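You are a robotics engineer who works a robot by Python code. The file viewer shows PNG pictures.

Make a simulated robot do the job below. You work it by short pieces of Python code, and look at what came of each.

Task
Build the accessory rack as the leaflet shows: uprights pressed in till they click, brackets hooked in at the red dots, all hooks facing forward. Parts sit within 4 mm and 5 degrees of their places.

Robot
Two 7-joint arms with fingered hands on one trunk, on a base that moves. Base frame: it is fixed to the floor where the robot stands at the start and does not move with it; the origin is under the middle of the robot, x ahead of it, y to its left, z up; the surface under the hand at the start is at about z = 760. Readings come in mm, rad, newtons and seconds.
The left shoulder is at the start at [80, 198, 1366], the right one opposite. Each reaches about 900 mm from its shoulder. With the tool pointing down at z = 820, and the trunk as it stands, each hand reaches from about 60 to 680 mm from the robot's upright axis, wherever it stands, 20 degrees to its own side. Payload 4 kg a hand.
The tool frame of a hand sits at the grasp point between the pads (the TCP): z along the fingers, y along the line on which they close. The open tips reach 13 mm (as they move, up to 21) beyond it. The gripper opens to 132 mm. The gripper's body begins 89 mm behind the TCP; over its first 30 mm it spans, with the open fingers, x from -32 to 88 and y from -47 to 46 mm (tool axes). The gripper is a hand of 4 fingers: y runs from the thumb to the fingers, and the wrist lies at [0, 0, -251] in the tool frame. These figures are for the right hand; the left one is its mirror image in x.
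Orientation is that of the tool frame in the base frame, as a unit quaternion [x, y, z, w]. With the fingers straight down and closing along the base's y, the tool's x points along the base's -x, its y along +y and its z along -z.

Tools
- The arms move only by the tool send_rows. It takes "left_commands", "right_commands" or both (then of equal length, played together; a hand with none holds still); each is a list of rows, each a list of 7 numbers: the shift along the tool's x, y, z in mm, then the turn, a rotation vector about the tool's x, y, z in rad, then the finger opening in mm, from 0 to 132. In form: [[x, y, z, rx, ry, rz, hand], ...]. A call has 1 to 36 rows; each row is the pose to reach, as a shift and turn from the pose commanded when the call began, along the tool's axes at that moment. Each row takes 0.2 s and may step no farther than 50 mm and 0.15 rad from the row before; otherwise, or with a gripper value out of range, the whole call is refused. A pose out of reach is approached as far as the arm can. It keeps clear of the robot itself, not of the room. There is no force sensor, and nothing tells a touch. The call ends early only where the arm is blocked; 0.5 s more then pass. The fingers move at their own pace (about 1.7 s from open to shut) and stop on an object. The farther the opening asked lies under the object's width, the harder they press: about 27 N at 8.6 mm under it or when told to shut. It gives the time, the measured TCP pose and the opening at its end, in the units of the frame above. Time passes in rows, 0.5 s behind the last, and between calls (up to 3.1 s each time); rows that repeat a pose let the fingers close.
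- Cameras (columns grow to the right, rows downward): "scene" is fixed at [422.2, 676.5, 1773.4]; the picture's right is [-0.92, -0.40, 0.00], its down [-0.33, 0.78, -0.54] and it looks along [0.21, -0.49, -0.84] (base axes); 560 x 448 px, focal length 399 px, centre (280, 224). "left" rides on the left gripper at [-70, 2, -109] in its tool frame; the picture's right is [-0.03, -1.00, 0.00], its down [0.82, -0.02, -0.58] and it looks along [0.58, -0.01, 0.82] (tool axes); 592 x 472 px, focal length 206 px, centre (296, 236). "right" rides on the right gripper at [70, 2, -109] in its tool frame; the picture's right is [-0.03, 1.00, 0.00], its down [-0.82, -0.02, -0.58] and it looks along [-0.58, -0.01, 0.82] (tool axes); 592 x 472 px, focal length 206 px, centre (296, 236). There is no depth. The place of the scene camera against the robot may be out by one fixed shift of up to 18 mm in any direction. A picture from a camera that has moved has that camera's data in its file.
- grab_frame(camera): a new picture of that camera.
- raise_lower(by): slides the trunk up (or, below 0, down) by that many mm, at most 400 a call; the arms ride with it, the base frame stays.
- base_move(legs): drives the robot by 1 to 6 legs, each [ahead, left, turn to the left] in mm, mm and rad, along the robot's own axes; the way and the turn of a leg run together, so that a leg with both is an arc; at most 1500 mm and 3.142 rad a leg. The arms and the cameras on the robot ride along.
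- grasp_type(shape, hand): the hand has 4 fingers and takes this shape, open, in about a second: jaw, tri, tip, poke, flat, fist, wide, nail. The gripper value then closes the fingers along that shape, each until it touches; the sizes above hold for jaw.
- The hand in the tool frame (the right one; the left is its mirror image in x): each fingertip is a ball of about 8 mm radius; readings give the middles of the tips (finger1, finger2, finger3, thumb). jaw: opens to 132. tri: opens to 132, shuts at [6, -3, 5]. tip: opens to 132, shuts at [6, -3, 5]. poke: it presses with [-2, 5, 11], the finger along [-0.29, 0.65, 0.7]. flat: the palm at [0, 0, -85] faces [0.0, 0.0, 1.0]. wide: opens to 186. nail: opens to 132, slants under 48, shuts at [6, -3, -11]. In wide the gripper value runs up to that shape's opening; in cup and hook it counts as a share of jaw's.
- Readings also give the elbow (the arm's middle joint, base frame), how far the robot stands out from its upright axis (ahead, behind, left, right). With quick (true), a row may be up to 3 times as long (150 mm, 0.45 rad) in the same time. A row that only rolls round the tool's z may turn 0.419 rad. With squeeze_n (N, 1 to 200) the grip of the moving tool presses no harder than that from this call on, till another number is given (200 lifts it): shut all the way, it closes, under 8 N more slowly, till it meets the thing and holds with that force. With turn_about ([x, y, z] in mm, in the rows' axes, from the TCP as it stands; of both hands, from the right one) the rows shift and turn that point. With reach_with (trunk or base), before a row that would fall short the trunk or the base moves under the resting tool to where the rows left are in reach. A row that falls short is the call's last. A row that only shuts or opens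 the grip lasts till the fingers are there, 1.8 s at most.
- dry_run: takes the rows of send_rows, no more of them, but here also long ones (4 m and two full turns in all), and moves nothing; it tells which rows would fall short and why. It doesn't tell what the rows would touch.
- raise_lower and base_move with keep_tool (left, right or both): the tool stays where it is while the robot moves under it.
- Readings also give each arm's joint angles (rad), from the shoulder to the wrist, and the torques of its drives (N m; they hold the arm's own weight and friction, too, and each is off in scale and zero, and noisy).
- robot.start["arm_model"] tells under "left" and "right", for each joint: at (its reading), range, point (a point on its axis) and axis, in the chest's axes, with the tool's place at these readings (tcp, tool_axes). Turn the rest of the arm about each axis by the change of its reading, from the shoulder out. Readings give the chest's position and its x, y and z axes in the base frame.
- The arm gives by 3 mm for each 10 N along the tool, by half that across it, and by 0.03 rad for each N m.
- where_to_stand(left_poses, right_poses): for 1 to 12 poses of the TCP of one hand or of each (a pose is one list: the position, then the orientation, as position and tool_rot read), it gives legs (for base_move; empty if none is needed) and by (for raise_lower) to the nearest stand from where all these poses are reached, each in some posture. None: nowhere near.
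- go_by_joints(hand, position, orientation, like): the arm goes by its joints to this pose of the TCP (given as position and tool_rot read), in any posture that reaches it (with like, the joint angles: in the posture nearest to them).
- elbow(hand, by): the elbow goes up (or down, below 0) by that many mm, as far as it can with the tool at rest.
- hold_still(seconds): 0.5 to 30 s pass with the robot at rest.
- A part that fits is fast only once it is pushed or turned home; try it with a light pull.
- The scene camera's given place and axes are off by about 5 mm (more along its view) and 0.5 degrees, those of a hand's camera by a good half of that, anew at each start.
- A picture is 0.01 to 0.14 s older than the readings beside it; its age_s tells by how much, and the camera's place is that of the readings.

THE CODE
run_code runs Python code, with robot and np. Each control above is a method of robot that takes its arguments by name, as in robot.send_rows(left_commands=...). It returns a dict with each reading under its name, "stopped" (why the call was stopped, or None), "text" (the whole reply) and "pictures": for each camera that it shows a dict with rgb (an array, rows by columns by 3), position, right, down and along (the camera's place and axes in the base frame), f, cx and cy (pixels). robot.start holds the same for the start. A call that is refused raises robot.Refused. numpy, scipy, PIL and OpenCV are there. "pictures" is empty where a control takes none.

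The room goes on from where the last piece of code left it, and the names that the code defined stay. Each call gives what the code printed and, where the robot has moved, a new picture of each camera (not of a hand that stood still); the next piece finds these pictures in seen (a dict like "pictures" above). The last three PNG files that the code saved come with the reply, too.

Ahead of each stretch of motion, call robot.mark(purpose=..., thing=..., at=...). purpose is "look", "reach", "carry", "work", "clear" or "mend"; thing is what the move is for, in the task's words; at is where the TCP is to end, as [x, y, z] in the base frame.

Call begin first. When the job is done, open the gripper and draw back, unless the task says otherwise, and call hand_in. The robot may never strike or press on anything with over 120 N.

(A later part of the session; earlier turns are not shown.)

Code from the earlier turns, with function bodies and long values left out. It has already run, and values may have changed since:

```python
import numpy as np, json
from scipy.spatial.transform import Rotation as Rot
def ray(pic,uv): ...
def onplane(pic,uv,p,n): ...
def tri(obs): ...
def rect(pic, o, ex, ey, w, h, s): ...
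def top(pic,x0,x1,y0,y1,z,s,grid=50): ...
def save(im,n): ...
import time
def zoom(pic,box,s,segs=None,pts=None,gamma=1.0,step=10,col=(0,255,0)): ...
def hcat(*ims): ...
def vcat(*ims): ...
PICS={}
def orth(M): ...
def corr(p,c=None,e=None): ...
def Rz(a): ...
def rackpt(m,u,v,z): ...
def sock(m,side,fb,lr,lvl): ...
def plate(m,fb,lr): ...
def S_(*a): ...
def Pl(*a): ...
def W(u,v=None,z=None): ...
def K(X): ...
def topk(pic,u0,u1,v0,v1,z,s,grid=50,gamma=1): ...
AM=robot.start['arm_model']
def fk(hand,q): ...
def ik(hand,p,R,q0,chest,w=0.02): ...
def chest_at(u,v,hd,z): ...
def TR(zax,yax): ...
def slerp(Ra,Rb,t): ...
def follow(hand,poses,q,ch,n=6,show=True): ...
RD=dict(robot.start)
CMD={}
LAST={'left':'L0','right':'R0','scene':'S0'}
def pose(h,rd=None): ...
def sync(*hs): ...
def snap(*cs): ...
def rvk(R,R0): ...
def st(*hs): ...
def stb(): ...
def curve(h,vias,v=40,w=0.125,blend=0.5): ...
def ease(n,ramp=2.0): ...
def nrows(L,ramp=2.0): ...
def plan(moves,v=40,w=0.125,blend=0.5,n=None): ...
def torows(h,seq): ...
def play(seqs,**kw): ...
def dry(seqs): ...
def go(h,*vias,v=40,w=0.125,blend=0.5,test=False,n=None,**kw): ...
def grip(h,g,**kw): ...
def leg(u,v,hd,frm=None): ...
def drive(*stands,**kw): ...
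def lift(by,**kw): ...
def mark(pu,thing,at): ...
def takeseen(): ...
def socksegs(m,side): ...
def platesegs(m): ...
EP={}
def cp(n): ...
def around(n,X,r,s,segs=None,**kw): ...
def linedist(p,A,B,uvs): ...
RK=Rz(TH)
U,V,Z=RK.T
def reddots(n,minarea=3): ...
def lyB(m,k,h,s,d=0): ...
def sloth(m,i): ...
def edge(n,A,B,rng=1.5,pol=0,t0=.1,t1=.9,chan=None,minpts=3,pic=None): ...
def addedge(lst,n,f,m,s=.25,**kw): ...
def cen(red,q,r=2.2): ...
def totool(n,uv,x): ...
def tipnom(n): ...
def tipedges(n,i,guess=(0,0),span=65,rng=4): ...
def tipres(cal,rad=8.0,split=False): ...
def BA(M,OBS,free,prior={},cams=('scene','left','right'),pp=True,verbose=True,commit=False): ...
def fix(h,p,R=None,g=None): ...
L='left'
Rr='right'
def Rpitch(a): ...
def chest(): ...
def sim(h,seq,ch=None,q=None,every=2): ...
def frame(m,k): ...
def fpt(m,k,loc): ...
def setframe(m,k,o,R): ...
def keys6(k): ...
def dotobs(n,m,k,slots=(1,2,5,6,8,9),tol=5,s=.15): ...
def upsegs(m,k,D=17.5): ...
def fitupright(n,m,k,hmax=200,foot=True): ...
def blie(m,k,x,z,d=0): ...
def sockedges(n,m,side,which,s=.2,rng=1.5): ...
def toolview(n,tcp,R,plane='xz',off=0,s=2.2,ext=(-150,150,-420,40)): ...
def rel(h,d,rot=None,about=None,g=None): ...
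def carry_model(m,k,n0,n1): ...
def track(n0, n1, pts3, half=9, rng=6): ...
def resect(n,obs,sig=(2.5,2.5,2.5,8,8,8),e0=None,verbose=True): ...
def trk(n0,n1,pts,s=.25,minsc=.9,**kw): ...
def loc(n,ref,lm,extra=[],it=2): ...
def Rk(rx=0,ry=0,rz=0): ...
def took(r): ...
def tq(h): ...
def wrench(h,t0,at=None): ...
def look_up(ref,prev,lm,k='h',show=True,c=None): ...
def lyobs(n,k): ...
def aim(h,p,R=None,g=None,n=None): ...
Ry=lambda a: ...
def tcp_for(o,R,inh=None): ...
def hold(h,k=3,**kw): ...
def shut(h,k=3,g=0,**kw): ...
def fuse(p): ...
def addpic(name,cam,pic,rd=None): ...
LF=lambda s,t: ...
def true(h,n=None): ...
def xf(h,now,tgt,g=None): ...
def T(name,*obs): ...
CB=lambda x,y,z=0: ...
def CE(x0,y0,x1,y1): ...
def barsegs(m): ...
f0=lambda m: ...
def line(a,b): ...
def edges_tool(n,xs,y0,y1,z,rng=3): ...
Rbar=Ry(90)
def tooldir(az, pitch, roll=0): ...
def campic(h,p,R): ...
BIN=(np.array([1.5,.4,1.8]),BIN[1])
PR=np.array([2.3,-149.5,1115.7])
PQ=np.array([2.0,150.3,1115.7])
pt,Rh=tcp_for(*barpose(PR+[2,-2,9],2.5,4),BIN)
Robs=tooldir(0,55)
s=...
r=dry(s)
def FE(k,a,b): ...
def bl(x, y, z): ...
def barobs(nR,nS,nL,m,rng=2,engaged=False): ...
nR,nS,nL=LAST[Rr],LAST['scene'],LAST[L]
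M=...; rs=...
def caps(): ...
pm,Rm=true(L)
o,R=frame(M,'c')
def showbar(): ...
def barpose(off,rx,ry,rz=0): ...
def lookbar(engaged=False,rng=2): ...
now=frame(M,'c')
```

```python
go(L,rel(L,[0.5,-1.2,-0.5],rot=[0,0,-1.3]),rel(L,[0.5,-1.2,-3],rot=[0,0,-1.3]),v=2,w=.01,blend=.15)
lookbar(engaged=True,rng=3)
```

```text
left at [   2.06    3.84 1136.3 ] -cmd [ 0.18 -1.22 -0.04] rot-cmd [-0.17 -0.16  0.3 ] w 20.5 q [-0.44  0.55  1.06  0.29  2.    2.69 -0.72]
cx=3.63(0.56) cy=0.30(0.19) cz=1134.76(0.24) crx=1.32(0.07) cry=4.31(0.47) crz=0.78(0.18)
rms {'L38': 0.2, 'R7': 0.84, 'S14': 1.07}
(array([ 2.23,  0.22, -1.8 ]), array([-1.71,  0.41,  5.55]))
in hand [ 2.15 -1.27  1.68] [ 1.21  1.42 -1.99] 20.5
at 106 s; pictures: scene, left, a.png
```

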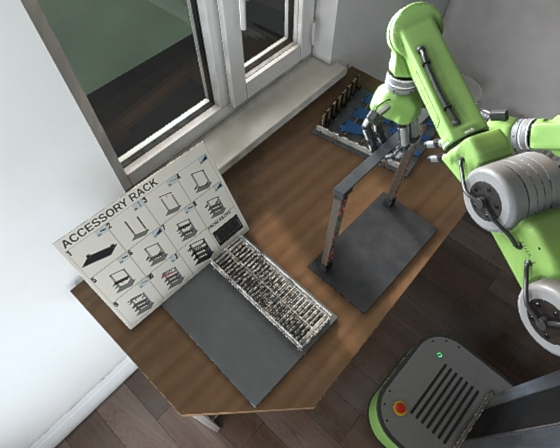

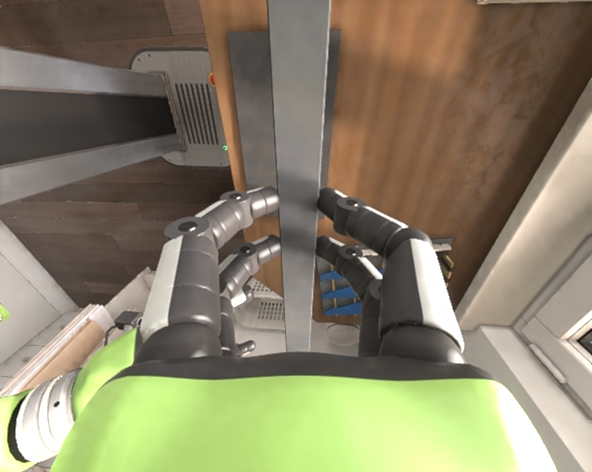

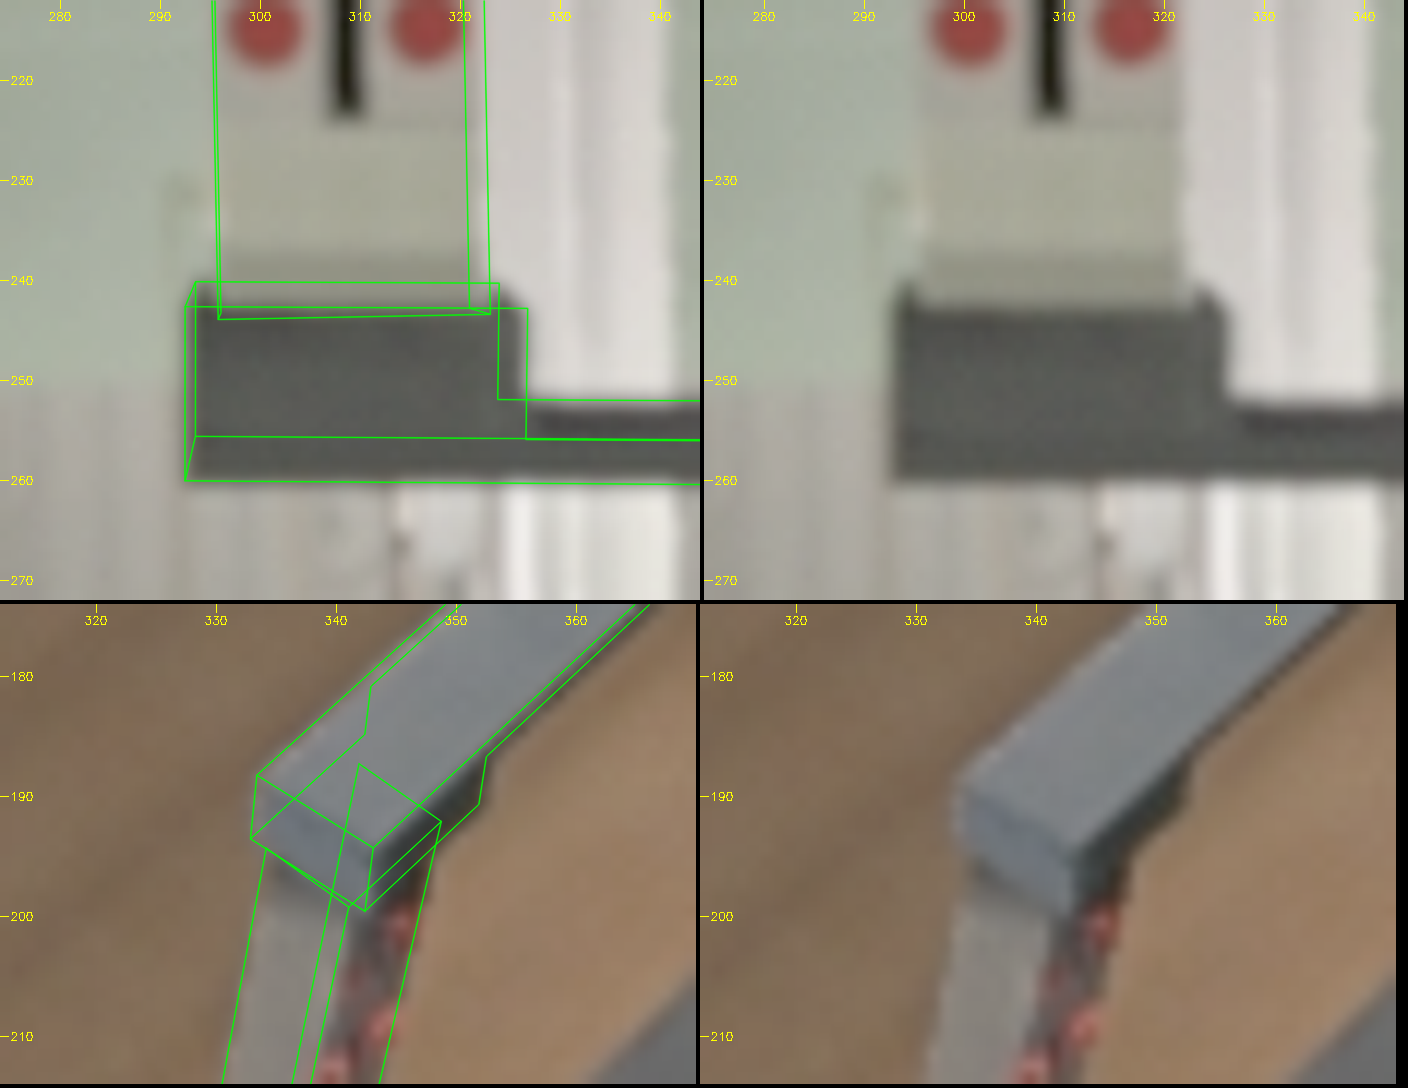

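```python
rc=fpt(M,'c',[0,-150,-M['ch']])
a=rel(L,[0,0,0],rot=[0,-2.4,-0.85],about=rc)
a=(a[0],Rz(np.radians(0.6))@a[1])
go(L,a,v=2,w=.012)
lookbar(engaged=True,rng=3)
```

```text
left at [   2.75    2.82 1138.2 ] -cmd [-0.53 -2.27  1.93] rot-cmd [-0.19  0.12  0.08] w 20.4 q [-0.45  0.51  1.09  0.34  2.    2.67 -0.71]
cx=5.05(0.56) cy=-0.29(0.19) cz=1134.85(0.24) crx=2.93(0.07) cry=3.14(0.48) crz=0.19(0.18)
rms {'L39': 0.19, 'R8': 1.03, 'S15': 0.95}
(array([ 2.34,  0.23, -5.87]), array([1.68, 0.13, 9.79]))
in hand [ 2.75 -1.32  2.24] [ 0.29 -0.13 -1.85] 20.4
at 108 s; pictures: scene, a.png
```

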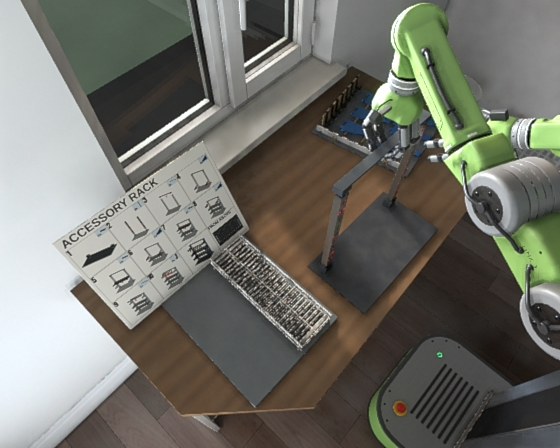

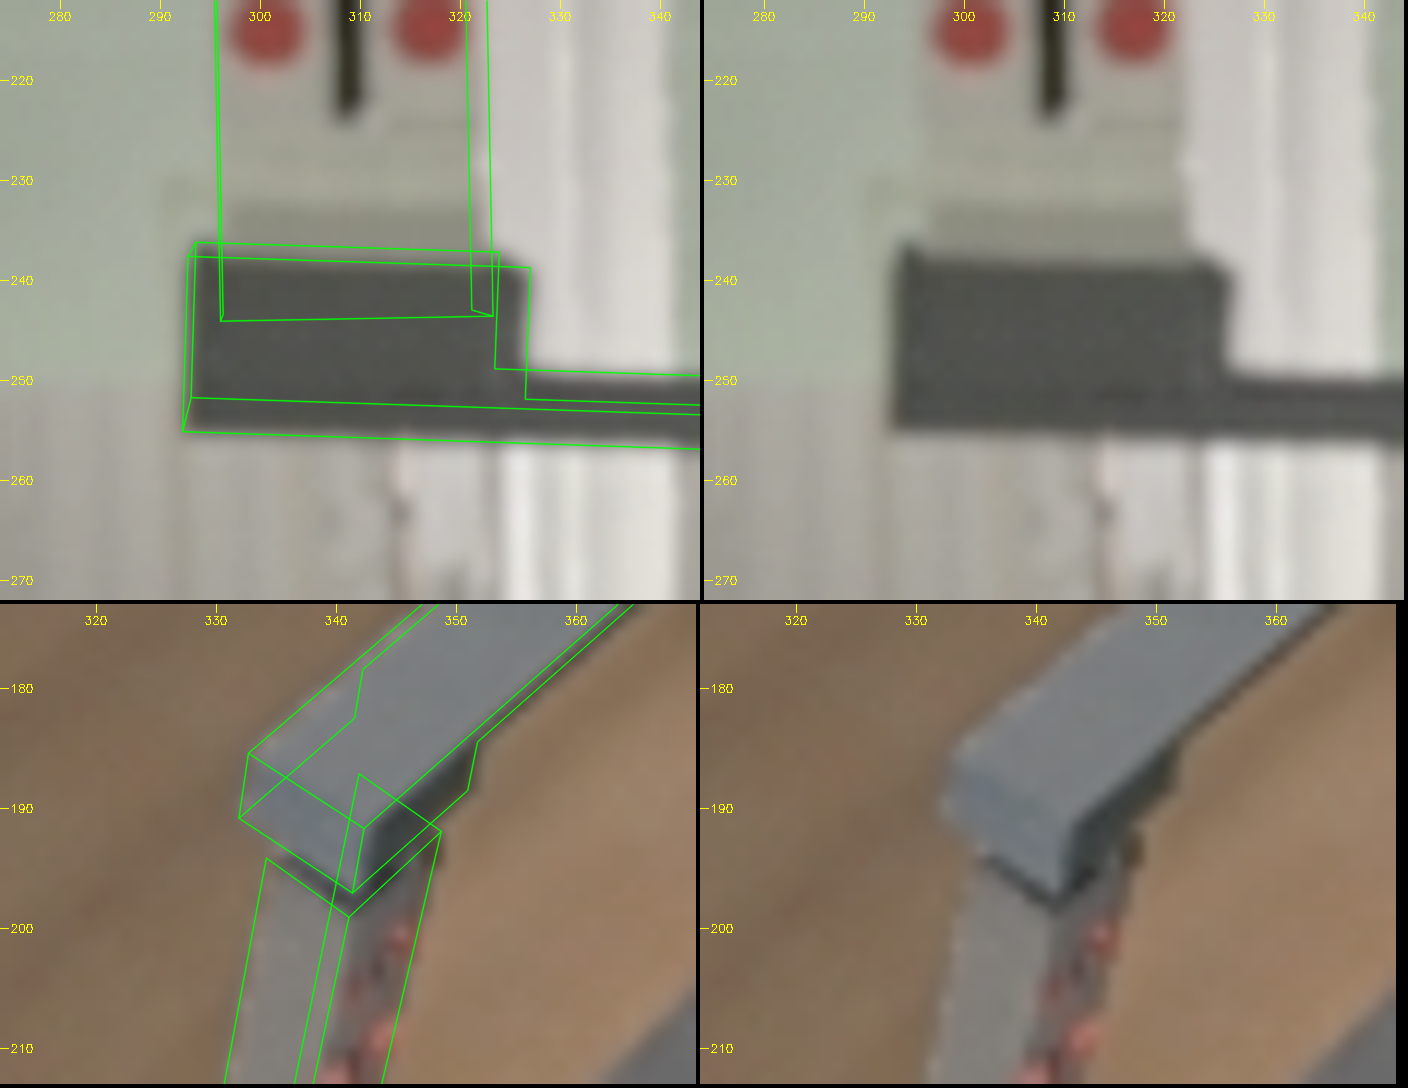

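```python
rc=fpt(M,'c',[0,-150,-M['ch']+3])
go(L,rel(L,[0,0,0],rot=[-1.2,0,-0.3],about=rc),rel(L,[0,0,0],rot=[-2.2,0,-0.3],about=rc),rel(L,[0,0,0],rot=[-2.4,0,1.1],about=rc),rel(L,[0,0,-.5],rot=[-3.0,-.8,1.1],about=rc),v=2,w=.009,blend=.15)
lookbar(engaged=True,rng=3)
```

```text
left at [   0.66    5.35 1129.4 ] -cmd [ 0.6  -0.63  1.79] rot-cmd [-0.06  0.01 -0.2 ] w 21.0 q [-0.43  0.42  1.12  0.4   2.1   2.6  -0.64]
cx=3.28(0.56) cy=0.76(0.19) cz=1127.96(0.24) crx=0.68(0.07) cry=-0.38(0.48) crz=0.31(0.18)
rms {'L40': 0.69, 'R9': 0.77, 'S16': 1.29}
(array([ 2.1 ,  0.46, -6.92]), array([ 0.38,  0.74, -3.03]))
in hand [ 2.84 -1.11  1.24] [ 2.94 -0.96 -1.2 ] 21.0
at 110 s; pictures: scene, left, a.png
```

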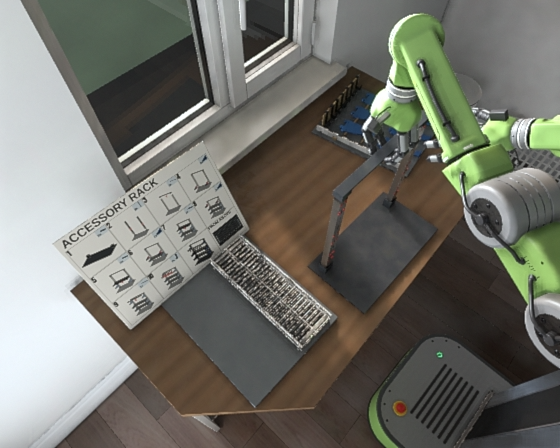

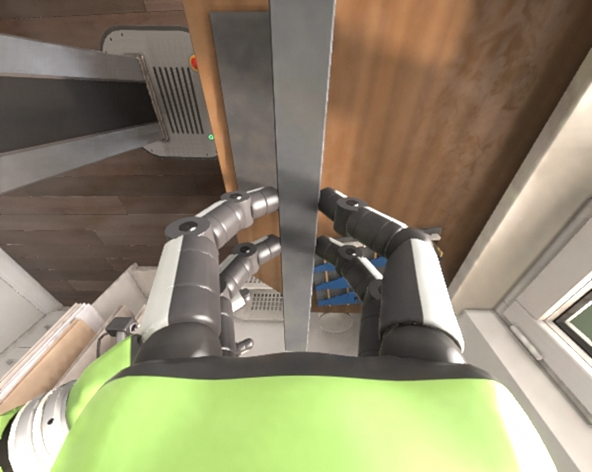

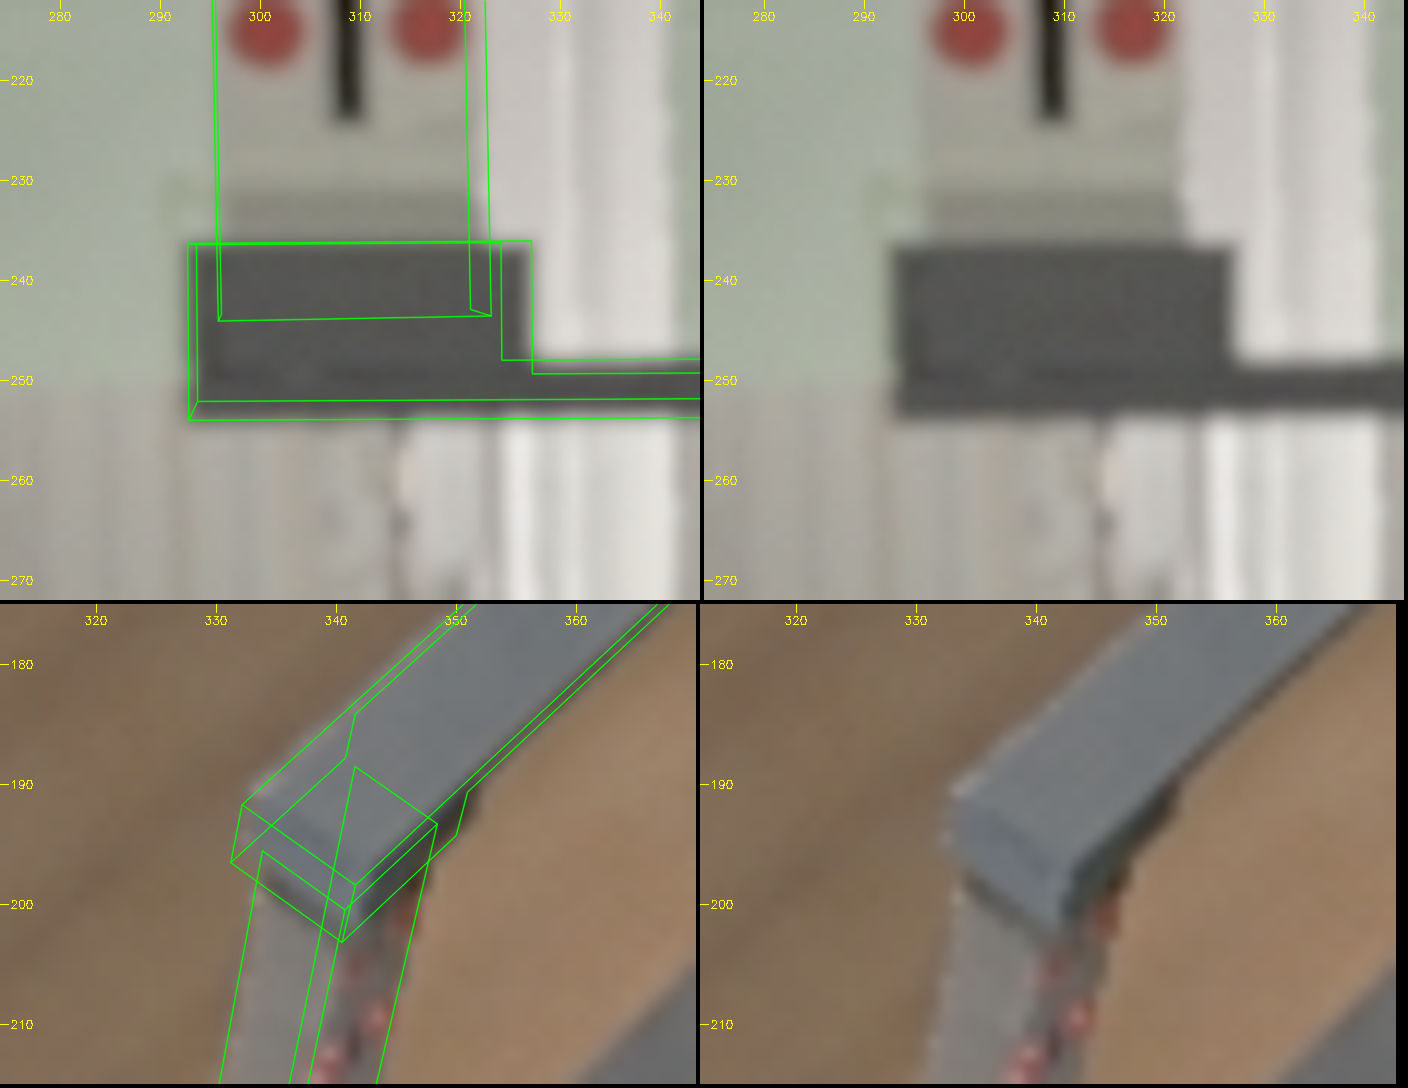

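```python
EP[LAST['scene']]=EP['S12'].copy()
c0=fpt(M,'c',[0,0,-2])
go(L,rel(L,[0,-.3,-3],rot=[-.3,-1.0,0.3],about=c0),rel(L,[0,-.3,-7.5],rot=[-.3,-1.0,0.3],about=c0),v=2,w=.009,blend=.15)
lookbar(engaged=True,rng=3)
```

```text
left at [   1.08    3.6  1122.9 ] -cmd [ 1.09 -2.08  2.87] rot-cmd [ 0.08 -0.41  0.08] w 21.2 q [-0.43  0.38  1.12  0.45  2.11  2.57 -0.61]
cx=2.12(0.54) cy=0.86(0.18) cz=1121.69(0.22) crx=-0.08(0.07) cry=-0.99(0.47) crz=0.33(0.18)
rms {'L41': 0.67, 'R10': 0.79, 'S17': 0.9}
(array([  1.16,   0.34, -11.18]), array([ -0.67,   0.64, -11.31]))
in hand [ 2.18 -1.31  1.06] [ 2.07 -0.25 -0.64] 21.2
at 112 s; pictures: scene, left, a.png
```

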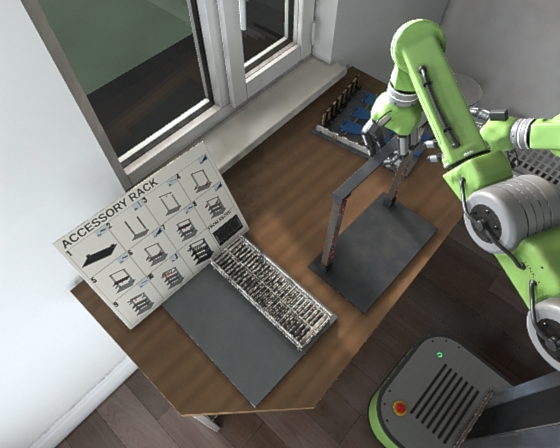

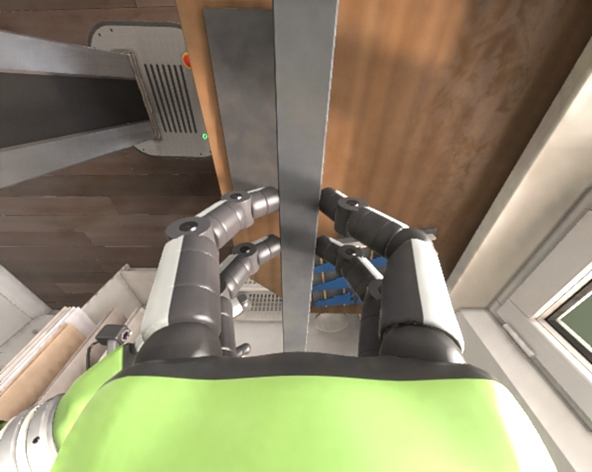

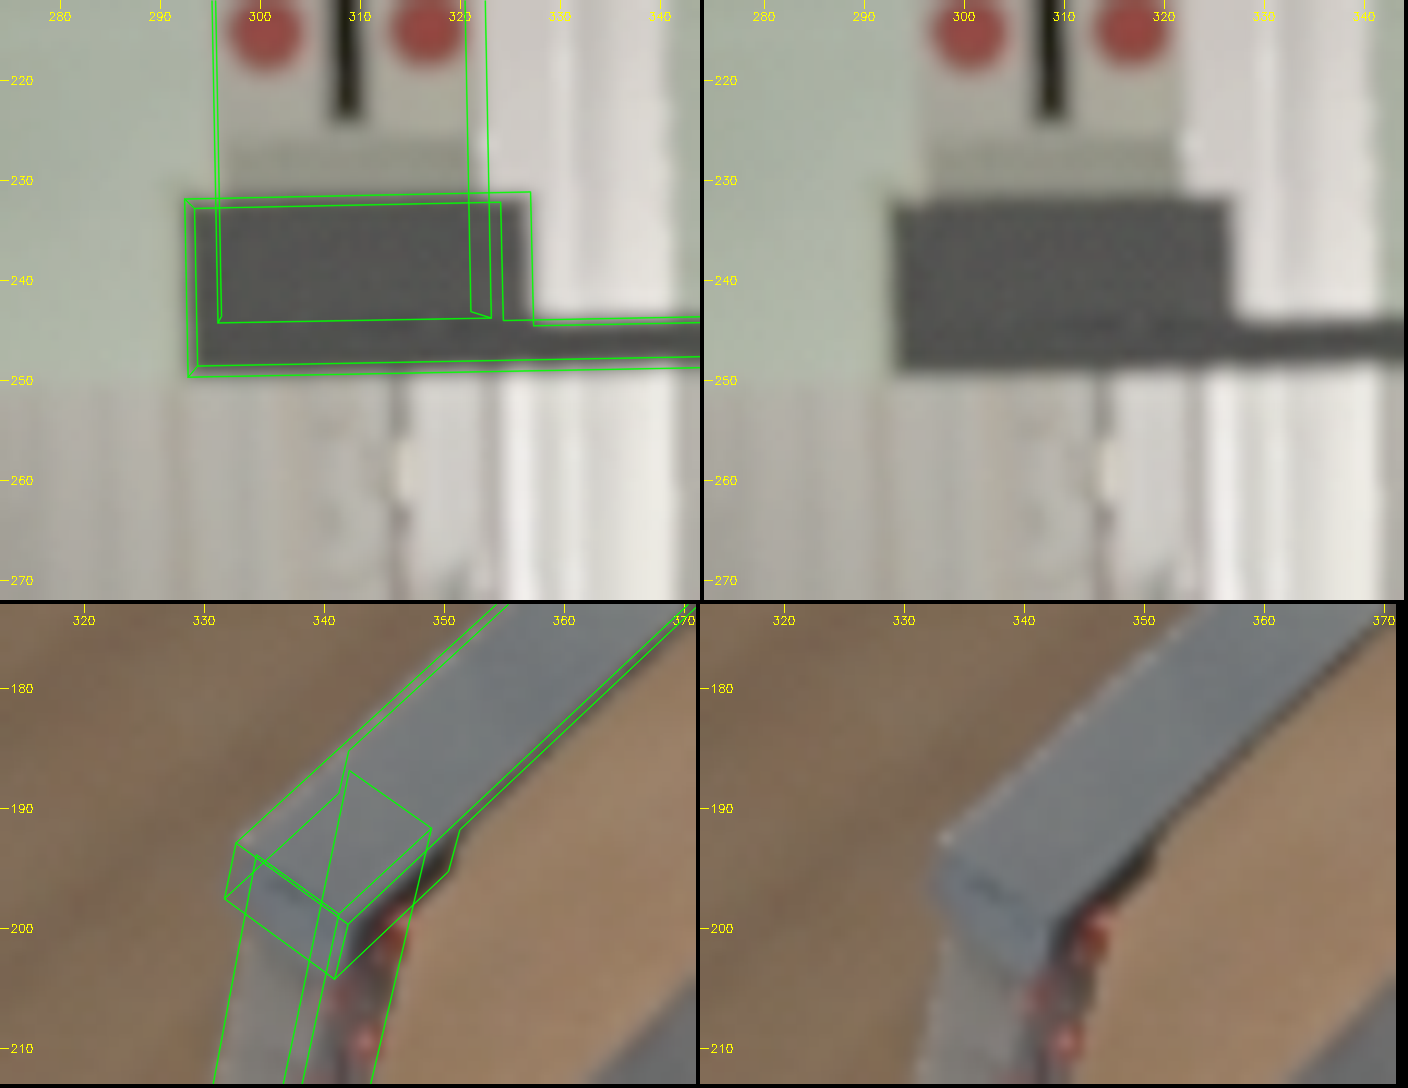

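```python
mark('clear','top bar',W(-20,10,1160))
go(L,rel(L,[0,0,1.5],g=40),n=1); hold(L,1)
go(L,rel(L,[0,0,22]),v=12); snap(L,Rr,'scene'); st()
nR=LAST[Rr]; EP[nR]=EP['R10'].copy(); resect(nR,dotobs(nR,M,'r',slots=(1,2,5,6),tol=5),sig=(1.3,1.3,1.3,4,4,4)); showbar()
```

```text
left at [  -0.92    5.31 1143.8 ] -cmd [-0.92 -0.36  0.27] rot-cmd [ 0.03 -0.09  0.17] w 40.8 q [-0.43  0.41  1.17  0.39  2.07  2.63 -0.65]
right at [ -65.09 -159.66 1105.3 ] -cmd [-3.09  0.34  0.3 ] rot-cmd [ 0.08 -0.04 -0.06] w 132.0 q [-0.04 -0.5   0.37  2.29  2.71  1.42  1.2 ]
R11 shift [ 0.13 -0.99 -1.13] rot [-0.35 -2.46 -3.48] sd [0.54 0.63 0.43 1.1  2.48 3.32] rms 1.45 n 8
at 114 s; pictures: scene, left, a.png
```

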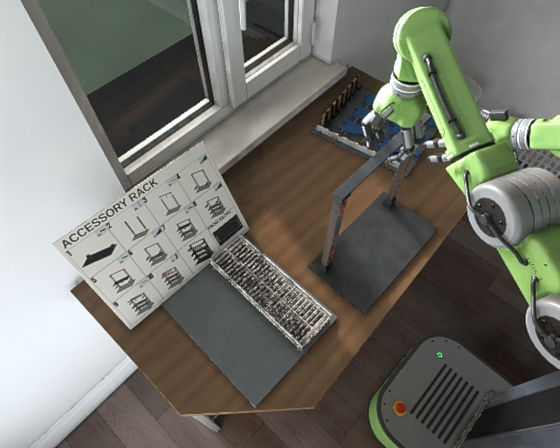

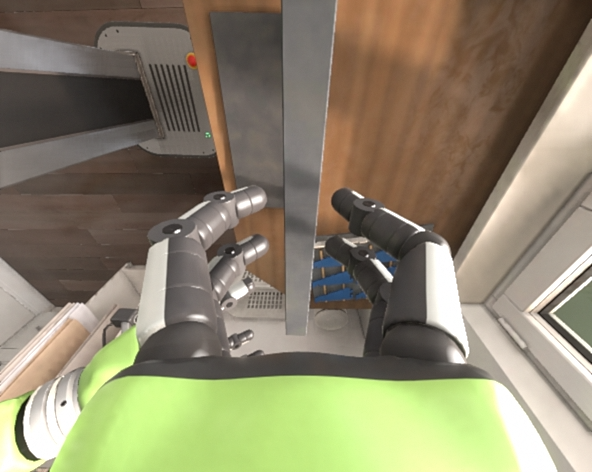

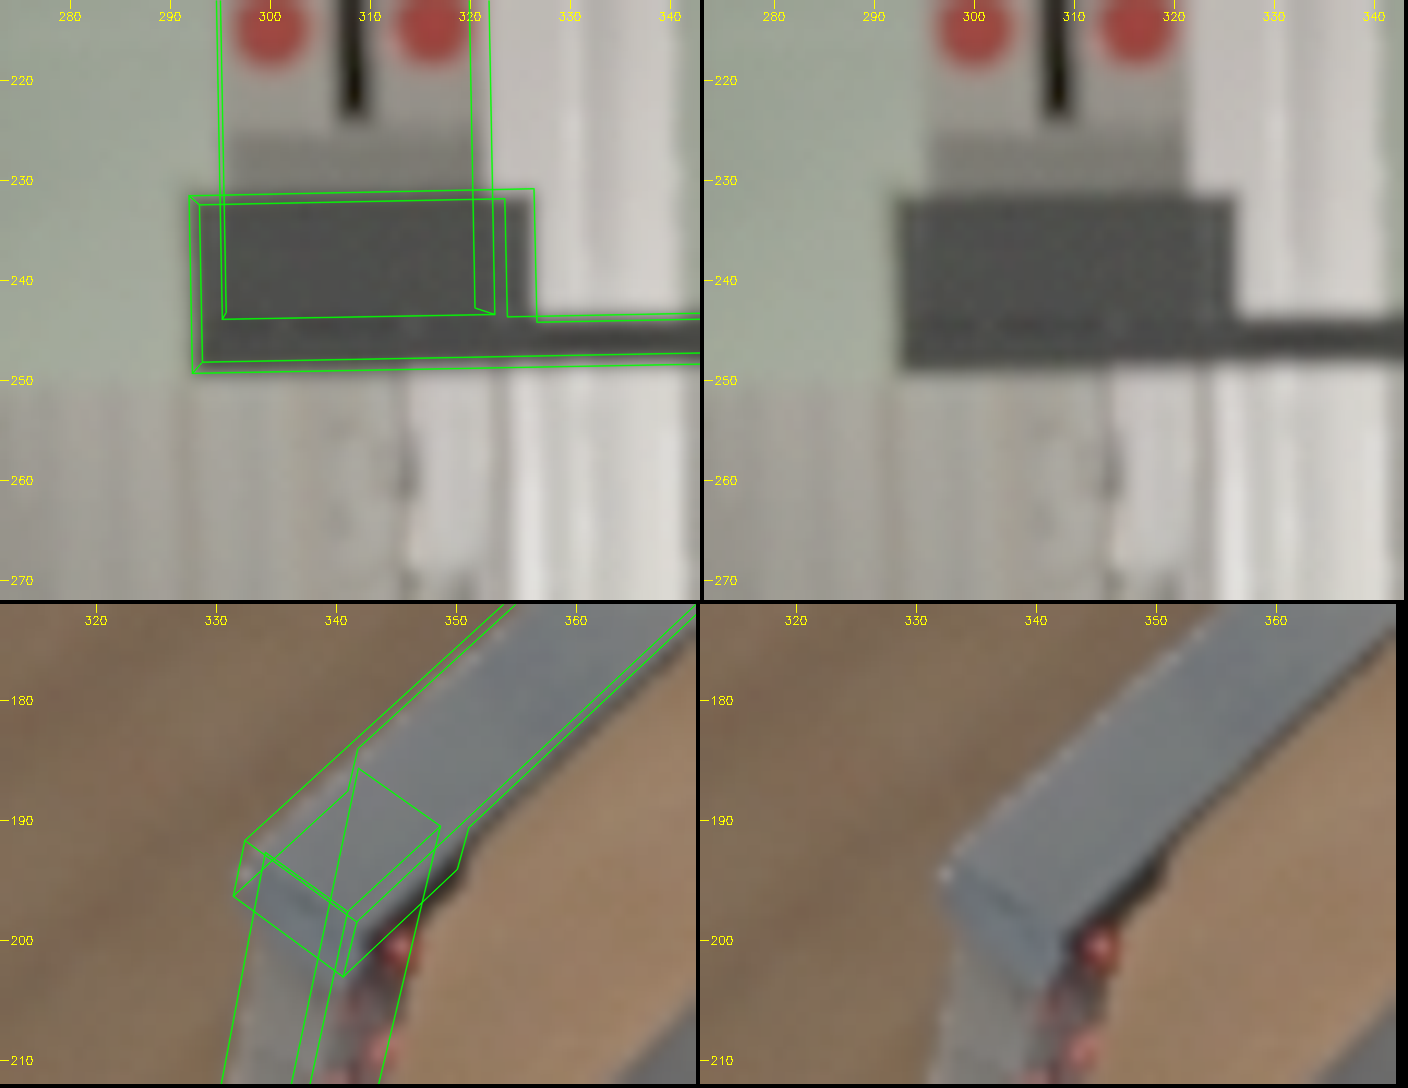

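```python
def wrap(a): return (a+np.pi)%(2*np.pi)-np.pi
GEO={}
for h in(L,Rr):
    t,R0,pts,axs=fk(h,np.zeros(7)); up=np.array([0,0,1.]); ax=axs[1]
    wp=t-R0[:,2]*251.3
    fwd=np.cross(up,ax)/np.linalg.norm(np.cross(up,ax)); fwd*=np.sign(fwd[0])
    c2=lambda v:complex(-v[2],v@fwd)   # angle 0 = straight down, positive forward
    GEO[h]=dict(s=pts[1],l1=c2(pts[2]-pts[1]),l2=c2(pts[3]-pts[2]),l3=c2(wp-pts[3]),l3a=c2(pts[4]-pts[3]),axs=axs,R0=R0,s1=np.sign(axs[0][2]),az0=np.arctan2(fwd[1],fwd[0]),rg=np.array(AM[h]['range']))
    print(h,GEO[h]['l1'],GEO[h]['l2'],GEO[h]['l3'],GEO[h]['az0'],axs[4:].round(2).tolist())
def rots(ax,a): return Rot.from_rotvec(np.outer(a,ax))
def iks(h,p,R,ch,br=(1,-1),N=60):
    g=GEO[h]; pl=ch[1].T@(p-R[:,2]*251.3-ch[0])-g['s']; Rl=ch[1].T@R
    az=np.arctan2(pl[1],pl[0]); q1=g['s1']*wrap(az-g['az0']); w=complex(-pl[2],np.hypot(pl[0],pl[1]))
    S=np.linspace(-.3,3.3,N); e=w-g['l3']*np.exp(1j*S); a,b=abs(g['l1']),abs(g['l2']); c=(abs(e)**2-a*a-b*b)/(2*a*b); ok=abs(c)<1
    out=[]
    for sg in(1,-1):
        S_,e_=S[ok],e[ok]; gam=sg*np.arccos(c[ok]); q3=gam-(np.angle(g['l2'])-np.angle(g['l1']))
        q2=wrap(np.angle(e_)-np.angle(g['l1']+g['l2']*np.exp(1j*q3))); q4=S_-q2-q3
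        k=(q2>g['rg'][1,0])&(q2<g['rg'][1,1])&(q3>g['rg'][2,0])&(q3<g['rg'][2,1])&(q4>g['rg'][3,0])&(q4<g['rg'][3,1])
        if not k.any(): continue
        q2,q3,q4,S_=q2[k],q3[k],q4[k],S_[k]; A=g['axs']
        Rw=(rots(A[0],np.full(len(S_),q1))*rots(A[1],S_)).inv()*Rot.from_matrix(Rl@g['R0'].T)
        z=Rw.apply(A[6]); a5,a6,a7=A[4],A[5],A[6]
        k0=(a5@a6)*(a6@a7); k1=a5@a7-k0; k2=a5@np.cross(a6,a7); cc=(z@a5-k0)/np.hypot(k1,k2); good=abs(cc)<=1
        for b_ in br:
            q6=wrap(np.arctan2(k2,k1)+b_*np.arccos(np.clip(cc,-1,1))); v=rots(a6,q6).apply(a7)
            vp=v-np.outer(v@a5,a5); zp=z-np.outer(z@a5,a5); q5=np.arctan2(np.cross(vp,zp)@a5,(vp*zp).sum(1))
            q7=(((rots(a5,q5)*rots(a6,q6)).inv()*Rw).as_rotvec()@a7)
            out.append(np.c_[np.full(len(S_),q1),q2,q3,q4,q5,q6,q7][good])
    if not out: return np.zeros((0,7)),np.zeros(0)
    Q=np.vstack(out); mg=np.minimum(Q-g['rg'][:,0],g['rg'][:,1]-Q).min(1) if len(Q) else np.zeros(0)
    return Q,mg
def best(h,p,R,ch,br=(1,)):
    Q,mg=iks(h,p,R,ch,br)
    return (Q[mg.argmax()],mg.max()) if len(Q) else (None,-9)
for h in(L,Rr): print(best(h,*pose(h),chest()),best(h,*pose(h),chest(),(-1,)),RD[h+'_joint angles'])
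def Bfr(o,xb,yb):
    x=np.array(xb,float); x/=np.linalg.norm(x); y=np.array(yb,float); y=y-x*(x@y); y/=np.linalg.norm(y)
    return W(o),RK@np.stack([x,y,np.cross(x,y)],1)
def Blie(k):
    a=np.radians(M[k+'a']); return Bfr([M[k+'u'],M[k+'v'],M['bz']-1.5],[np.cos(a),np.sin(a),0],[0,0,1])
def comp(A,B): return A[0]+A[1]@B[0],A[1]@B[1]
def inv(A): return -A[1].T@A[0],A[1].T
def Gr(xr=-27):
    h=M['hb']+(M['hb']-M['ht'])*xr/M['Lb']; a=np.radians(8); x=np.array([-np.cos(a),0,np.sin(a)]); z=np.array([0,-1.,0])
    return np.array([xr,5,-h/2]),np.stack([x,np.cross(z,x),z],1)
def Gl(phi=62,mid=(-73,-16)):
    a=np.radians(phi); z=np.array([np.cos(a),0,-np.sin(a)]); y=np.array([0,1.,0])
    return np.array([mid[0],0,mid[1]])-5*z,np.stack([np.cross(y,z),y,z],1)
LV={1:868.5,2:964.5,3:1092.5}
def Bm(lv,side,du=0,dz=0): return Bfr([-7+du,150*side,LV[lv]+dz],[1,0,0],[0,1,0])
res=[]
for u in(-380,-420,-460):
  for v in(-120,-170,-220,-270):
    for hd in(0,15,30):
      for z in(1220,1290,1360,1428):
        ch=chest_at(u,v,hd,z)
        pk=[best(Rr,*comp(Blie(k),Gr()),ch)[1] for k in['b1','b2','b3','b4','b5','b6']]
        mt=[min(best(L,*comp(Bm(lv,s,du,7),Gl()),ch)[1] for s in(1,-1) for du in(0,-50)) for lv in(1,2,3)]
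        res.append((u,v,hd,z,*pk,*mt))
res=np.array(res)
for nm,cols in [('L1 far',[8,9,10]),('L1 b4 b5',[7,8,10]),('L2 b4 b3',[6,7,11]),('L2 near',[5,6,11]),('L3 b1 b2',[4,5,12])]:
    sc=res[:,cols].min(1); print(nm); print(res[np.argsort(-sc)[:5]])
```

```text
left (167.94852745324837+0.32707349164438465j) (167.89566074508463+36.302783713564224j) (305.12006305936643-35.63811808402664j) 3.690367788796495e-05 [[-0.0, 0.0, 1.0], [-0.0, -0.87, 0.5], [-0.0, 0.0, 1.0]]
right (167.93672222662815+0.2382938393844149j) (167.90205964129092+36.33439314314063j) (305.2338159650575-35.64878635989705j) 4.808089020412848e-05 [[0.0, -0.0, -1.0], [0.0, -0.87, -0.5], [0.0, -0.0, -1.0]]
(array([-0.43,  0.42,  1.17,  0.37,  2.09,  2.61, -0.64]), np.float64(0.25184465990566496)) (array([-0.43,  0.42,  1.17,  0.37,  1.09, -2.61, -1.64]), np.float64(0.2517239507654283)) [-0.429, 0.407, 1.169, 0.393, 2.07, 2.627, -0.654]
(array([-0.03, -0.55,  0.46,  2.24,  2.72,  1.4 ,  1.2 ]), np.float64(0.14386938672970873)) (array([-0.03, -0.71,  0.69,  2.1 ,  0.35, -1.32, -1.17]), np.float64(0.445224848515569)) [-0.038, -0.499, 0.368, 2.292, 2.707, 1.421, 1.196]
L1 far
[[-420.   -120.     30.   1220.      0.42    0.54    0.54    0.54    0.45    0.31    0.38    0.22   -9.  ]
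 [-380.   -120.     30.   1220.      0.42    0.42    0.54    0.54    0.54    0.45    0.3     0.11   -9.  ]
 [-420.   -170.     30.   1220.      0.42    0.5     0.54    0.54    0.51    0.4     0.25    0.14   -9.  ]
 [-460.   -220.     30.   1220.      0.52    0.54    0.54    0.45    0.4     0.24    0.19    0.06   -9.  ]
 [-380.   -170.     30.   1220.      0.42    0.42    0.54    0.54    0.54    0.51    0.19    0.05   -9.  ]]
L1 b4 b5
[[-420.   -120.     30.   1220.      0.42    0.54    0.54    0.54    0.45    0.31    0.38    0.22   -9.  ]
 [-460.   -120.     30.   1220.      0.54    0.54    0.54    0.45    0.31   -9.      0.41    0.26   -9.  ]
 [-380.   -120.     30.   1220.      0.42    0.42    0.54    0.54    0.54    0.45    0.3     0.11   -9.  ]
 [-460.   -170.     30.   1220.      0.53    0.54    0.54    0.45    0.35   -9.      0.29    0.15   -9.  ]
 [-420.   -170.     30.   1220.      0.42    0.5     0.54    0.54    0.51    0.4     0.25    0.14   -9.  ]]
L2 b4 b3
[[-420.   -120.     30.   1290.      0.54    0.54    0.45    0.35    0.31   -9.      0.23    0.37   -0.08]
 [-380.   -120.     30.   1290.      0.54    0.54    0.51    0.45    0.4     0.27    0.16    0.29   -9.  ]
 [-460.   -120.     30.   1290.      0.54    0.51    0.4     0.27   -9.     -9.      0.25    0.41    0.04]
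 [-460.   -170.     30.   1290.      0.54    0.51    0.45    0.27   -9.     -9.      0.21    0.29   -0.1 ]
 [-460.   -120.     30.   1220.      0.54    0.54    0.54    0.45    0.31   -9.      0.41    0.26   -9.  ]]
L2 near
[[-460.   -120.     30.   1290.      0.54    0.51    0.4     0.27   -9.     -9.      0.25    0.41    0.04]
 [-420.   -120.     30.   1290.      0.54    0.54    0.45    0.35    0.31   -9.      0.23    0.37   -0.08]
 [-460.   -120.     15.   1290.      0.51    0.45    0.35   -9.     -9.     -9.      0.19    0.33   -0.17]
 [-380.   -120.     30.   1290.      0.54    0.54    0.51    0.45    0.4     0.27    0.16    0.29   -9.  ]
 [-460.   -170.     30.   1290.      0.54    0.51    0.45    0.27   -9.     -9.      0.21    0.29   -0.1 ]]
L3 b1 b2
[[-460.   -120.     30.   1360.      0.35    0.31    0.24   -9.     -9.     -9.      0.09    0.33    0.31]
 [-420.   -120.     30.   1360.      0.4     0.35    0.31    0.2    -9.     -9.      0.08    0.28    0.27]
 [-460.   -120.     15.   1360.      0.31    0.27    0.17   -9.     -9.     -9.      0.07    0.27    0.24]
 [-380.   -120.     30.   1428.      0.27    0.24    0.2     0.11   -9.     -9.     -0.11    0.09    0.29]
 [-420.   -170.     30.   1428.      0.24    0.24    0.17   -9.     -9.     -9.     -0.13    0.08    0.25]]
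at 114 s; pictures: none, as the robot has not moved
```

```python
def spheres(h,q,ch,opening=30,arm=True):
    t,R,pts,axs=fk(h,q); Wd=lambda X:ch[0]+np.asarray(X)@ch[1].T; wp=t-R[:,2]*251.3; S=[]
    def cap(a,b,r,n): S.extend([[*(a*(1-s)+b*s),r] for s in np.linspace(0,1,n)])
    if arm: cap(pts[1],pts[2],75,4); cap(pts[2],pts[3],75,4); cap(pts[3],pts[4],62,3); cap(pts[4],wp,50,6)
    S.append([*wp,58]); S=np.array(S); S[:,:3]=Wd(S[:,:3])
    return np.vstack([S,handsph(h,Wd(t),ch[1]@R,opening)])
def handsph(h,p,R,o=30):
    sx=1 if h==Rr else -1; S=[[0,0,-200,45],[0,0,-165,36],[0,18,-118,34],[0,-18,-118,34],[0,25,-105,26],[0,-25,-105,26],[78*sx,0,-118,20],[50*sx,0,-118,14],[-38*sx,0,-110,16],[-38*sx,0,-128,16]]
    w=o/2+8; dip=np.interp(o,[0,40,132],[25,42,72]); pip=np.interp(o,[0,40,132],[42,53,64]); dz=np.interp(o,[0,40,132],[-8,-11,-16])
    for x in(18,-18):
        for s in(1,-1):
            ch_=np.array([[x,s*w,5],[x,s*dip,dz],[x,s*pip,-41],[x,s*33,-85]])
            S+=[[*ch_[0],8],[*(ch_[0]+ch_[1])/2,8.5],[*ch_[1],9.5]]+[[*(ch_[1]*(1-t)+ch_[2]*t),9.5] for t in(.33,.66)]+[[*(ch_[2]*(1-t)+ch_[3]*t),11] for t in(0,.3,.6)]
    S=np.array(S,float); S[:,:3]=p+S[:,:3]@R.T; return S
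def boxd(S,lo,hi):
    k=K(S[:,:3]); d=np.maximum(np.maximum(np.array(lo)-k,k-np.array(hi)),0); return (np.linalg.norm(d,axis=1)-S[:,3]).min()
def sphd(A,B): return (np.linalg.norm(A[:,None,:3]-B[None,:,:3],axis=2)-A[:,None,3]-B[None,:,3]).min()
B0=Bfr([0,0,900],[1,0,0],[0,0,1])
for phi,mid in [(62,(-73,-16)),(62,(-76,-16)),(70,(-76,-16)),(55,(-73,-17.5))]:
    print(phi,mid,[round(sphd(handsph(L,*comp(B0,Gl(phi,mid)),o),handsph(Rr,*comp(B0,Gr()),ro)),1) for o,ro in[(3,51),(20,51),(3,70)]])
rng=np.random.default_rng(0); out=[]
chs=[chest_at(-420,-120,30,z) for z in(1220,1290,1360)]
def Bho(x):
    Rb_=Rot.from_rotvec(RK@np.radians([x[4],x[5],0])).as_matrix()@RK@Rz(np.radians(x[3]))@np.array([[1,0,0],[0,0,-1],[0,1,0.]])
    return W(x[:3])-Rb_@[-50,0,-20],Rb_
def evalho(x,ch):
    B=Bho(x); a,ma=best(Rr,*comp(B,Gr()),ch); b,mb=best(L,*comp(B,Gl()),ch)
    if a is None or b is None: return None
    SR,SL=spheres(Rr,a,ch,51),spheres(L,b,ch,20)
    return ma,mb,min(boxd(SL,[-140,-170,760],[20,170,1125]),boxd(SR,[-140,-170,760],[20,170,1125])),min(boxd(SL,[-200,-600,700],[500,600,795]),boxd(SR,[-200,-600,700],[500,600,795])),min(sphd(SR[:18],SL),sphd(SL[:18],SR)),a,b
t=time.time()
for i in range(2500):
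    x=rng.uniform([-120,-480,860,-130,-30,-50],[180,-270,980,-30,30,10]); e=evalho(x,chs[0])
    if e and e[0]>.15 and e[1]>.15 and e[2]>25 and e[3]>15 and e[4]>40: out.append((x,e))
print(time.time()-t,len(out))
for x,e in sorted(out,key=lambda o:-min(o[1][0],o[1][1]))[:12]: print(x.round(),np.round(e[:5],2),e[5].round(1),e[6].round(1))
```

```text
62 (-73, -16) [np.float64(10.4), np.float64(14.4), np.float64(16.3)]
62 (-76, -16) [np.float64(12.4), np.float64(16.3), np.float64(19.0)]
70 (-76, -16) [np.float64(13.2), np.float64(14.3), np.float64(15.8)]
55 (-73, -17.5) [np.float64(10.9), np.float64(14.9), np.float64(18.5)]
8.576055765151978 0
at 114 s; pictures: none, as the robot has not moved
```

```python
import inspect
from PIL import Image
Image.fromarray(PICS['S18']['rgb']).resize((1120,896),Image.LANCZOS).save('a.png')
Image.fromarray(PICS['L42']['rgb']).resize((1184,944),Image.LANCZOS).save('b.png')
Image.fromarray(PICS['R11']['rgb']).resize((1184,944),Image.LANCZOS).save('c.png')
print({k:round(float(v),2) for k,v in M.items()})
```

```text
{'ox': 450.54, 'oy': 50.31, 'th': -19.94, 'S': 299.92, 'a': 24.31, 'b': 31.02, 't': 3.22, 'zp': 767.27, 'zs': 798.9, 'pb': 38.61, 'pf': 158.41, 'pw': 358.49, 'Au': -108.44, 'Av': 513.1, 'Aa': -0.33, 'Bu': -108.7, 'Bv': 465.1, 'Ba': -0.34, 'uz': 784.9, 'h9': 67.14, 'pitch': 32.0, 'ds': 7.4, 'uw': 25.0, 'uL': 349.63, 'uw2': 25.79, 'tr': 8.04, 'hx': -6.4, 'hy': 149.95, 'hz': 766.57, 'hrx': -0.03, 'hry': -0.19, 'hrz': 0.85, 'Lb': 125.68, 'lip': 5.14, 'ht': 22.1, 'hb': 58.6, 'xn': 105.18, 'dn': 10.27, 'bz': 777.74, 'bt': 3.0, 'b1u': 167.7, 'b1v': -365.12, 'b1a': 11.38, 'b2u': 182.06, 'b2v': -448.52, 'b2a': 11.02, 'b3u': 196.45, 'b3v': -530.93, 'b3a': 11.09, 'b4u': 312.26, 'b4v': -339.99, 'b4a': 11.48, 'b5u': 326.89, 'b5v': -422.73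, 'b5a': 11.34, 'b6u': 341.81, 'b6v': -504.59, 'b6a': 12.54, 'rx': -6.9, 'ry': -149.5, 'rz': 767.3, 'rrx': 0.0, 'rry': 0.0, 'rrz': 0.0, 'lx': 247.28, 'ly': 416.93, 'lz': 763.56, 'lrx': -0.09, 'lry': 29.76, 'lrz': -0.51, 'lw': 419.53, 'lh': 300.4, 'qx': -6.8, 'qy': 150.2, 'qz': 767.0, 'qrx': 0.0, 'qry': 0.0, 'qrz': 0.0, 'cx': 2.12, 'cy': 0.86, 'cz': 1121.69, 'crx': -0.08, 'cry': -0.99, 'crz': 0.33, 'cw': 24.25, 'cL': 331.1, 'ct': 4.06, 'ch': 16.16, 'cc': 31.31, 'ud': 18.0}
at 114 s; pictures: a.png, b.png, c.png
```

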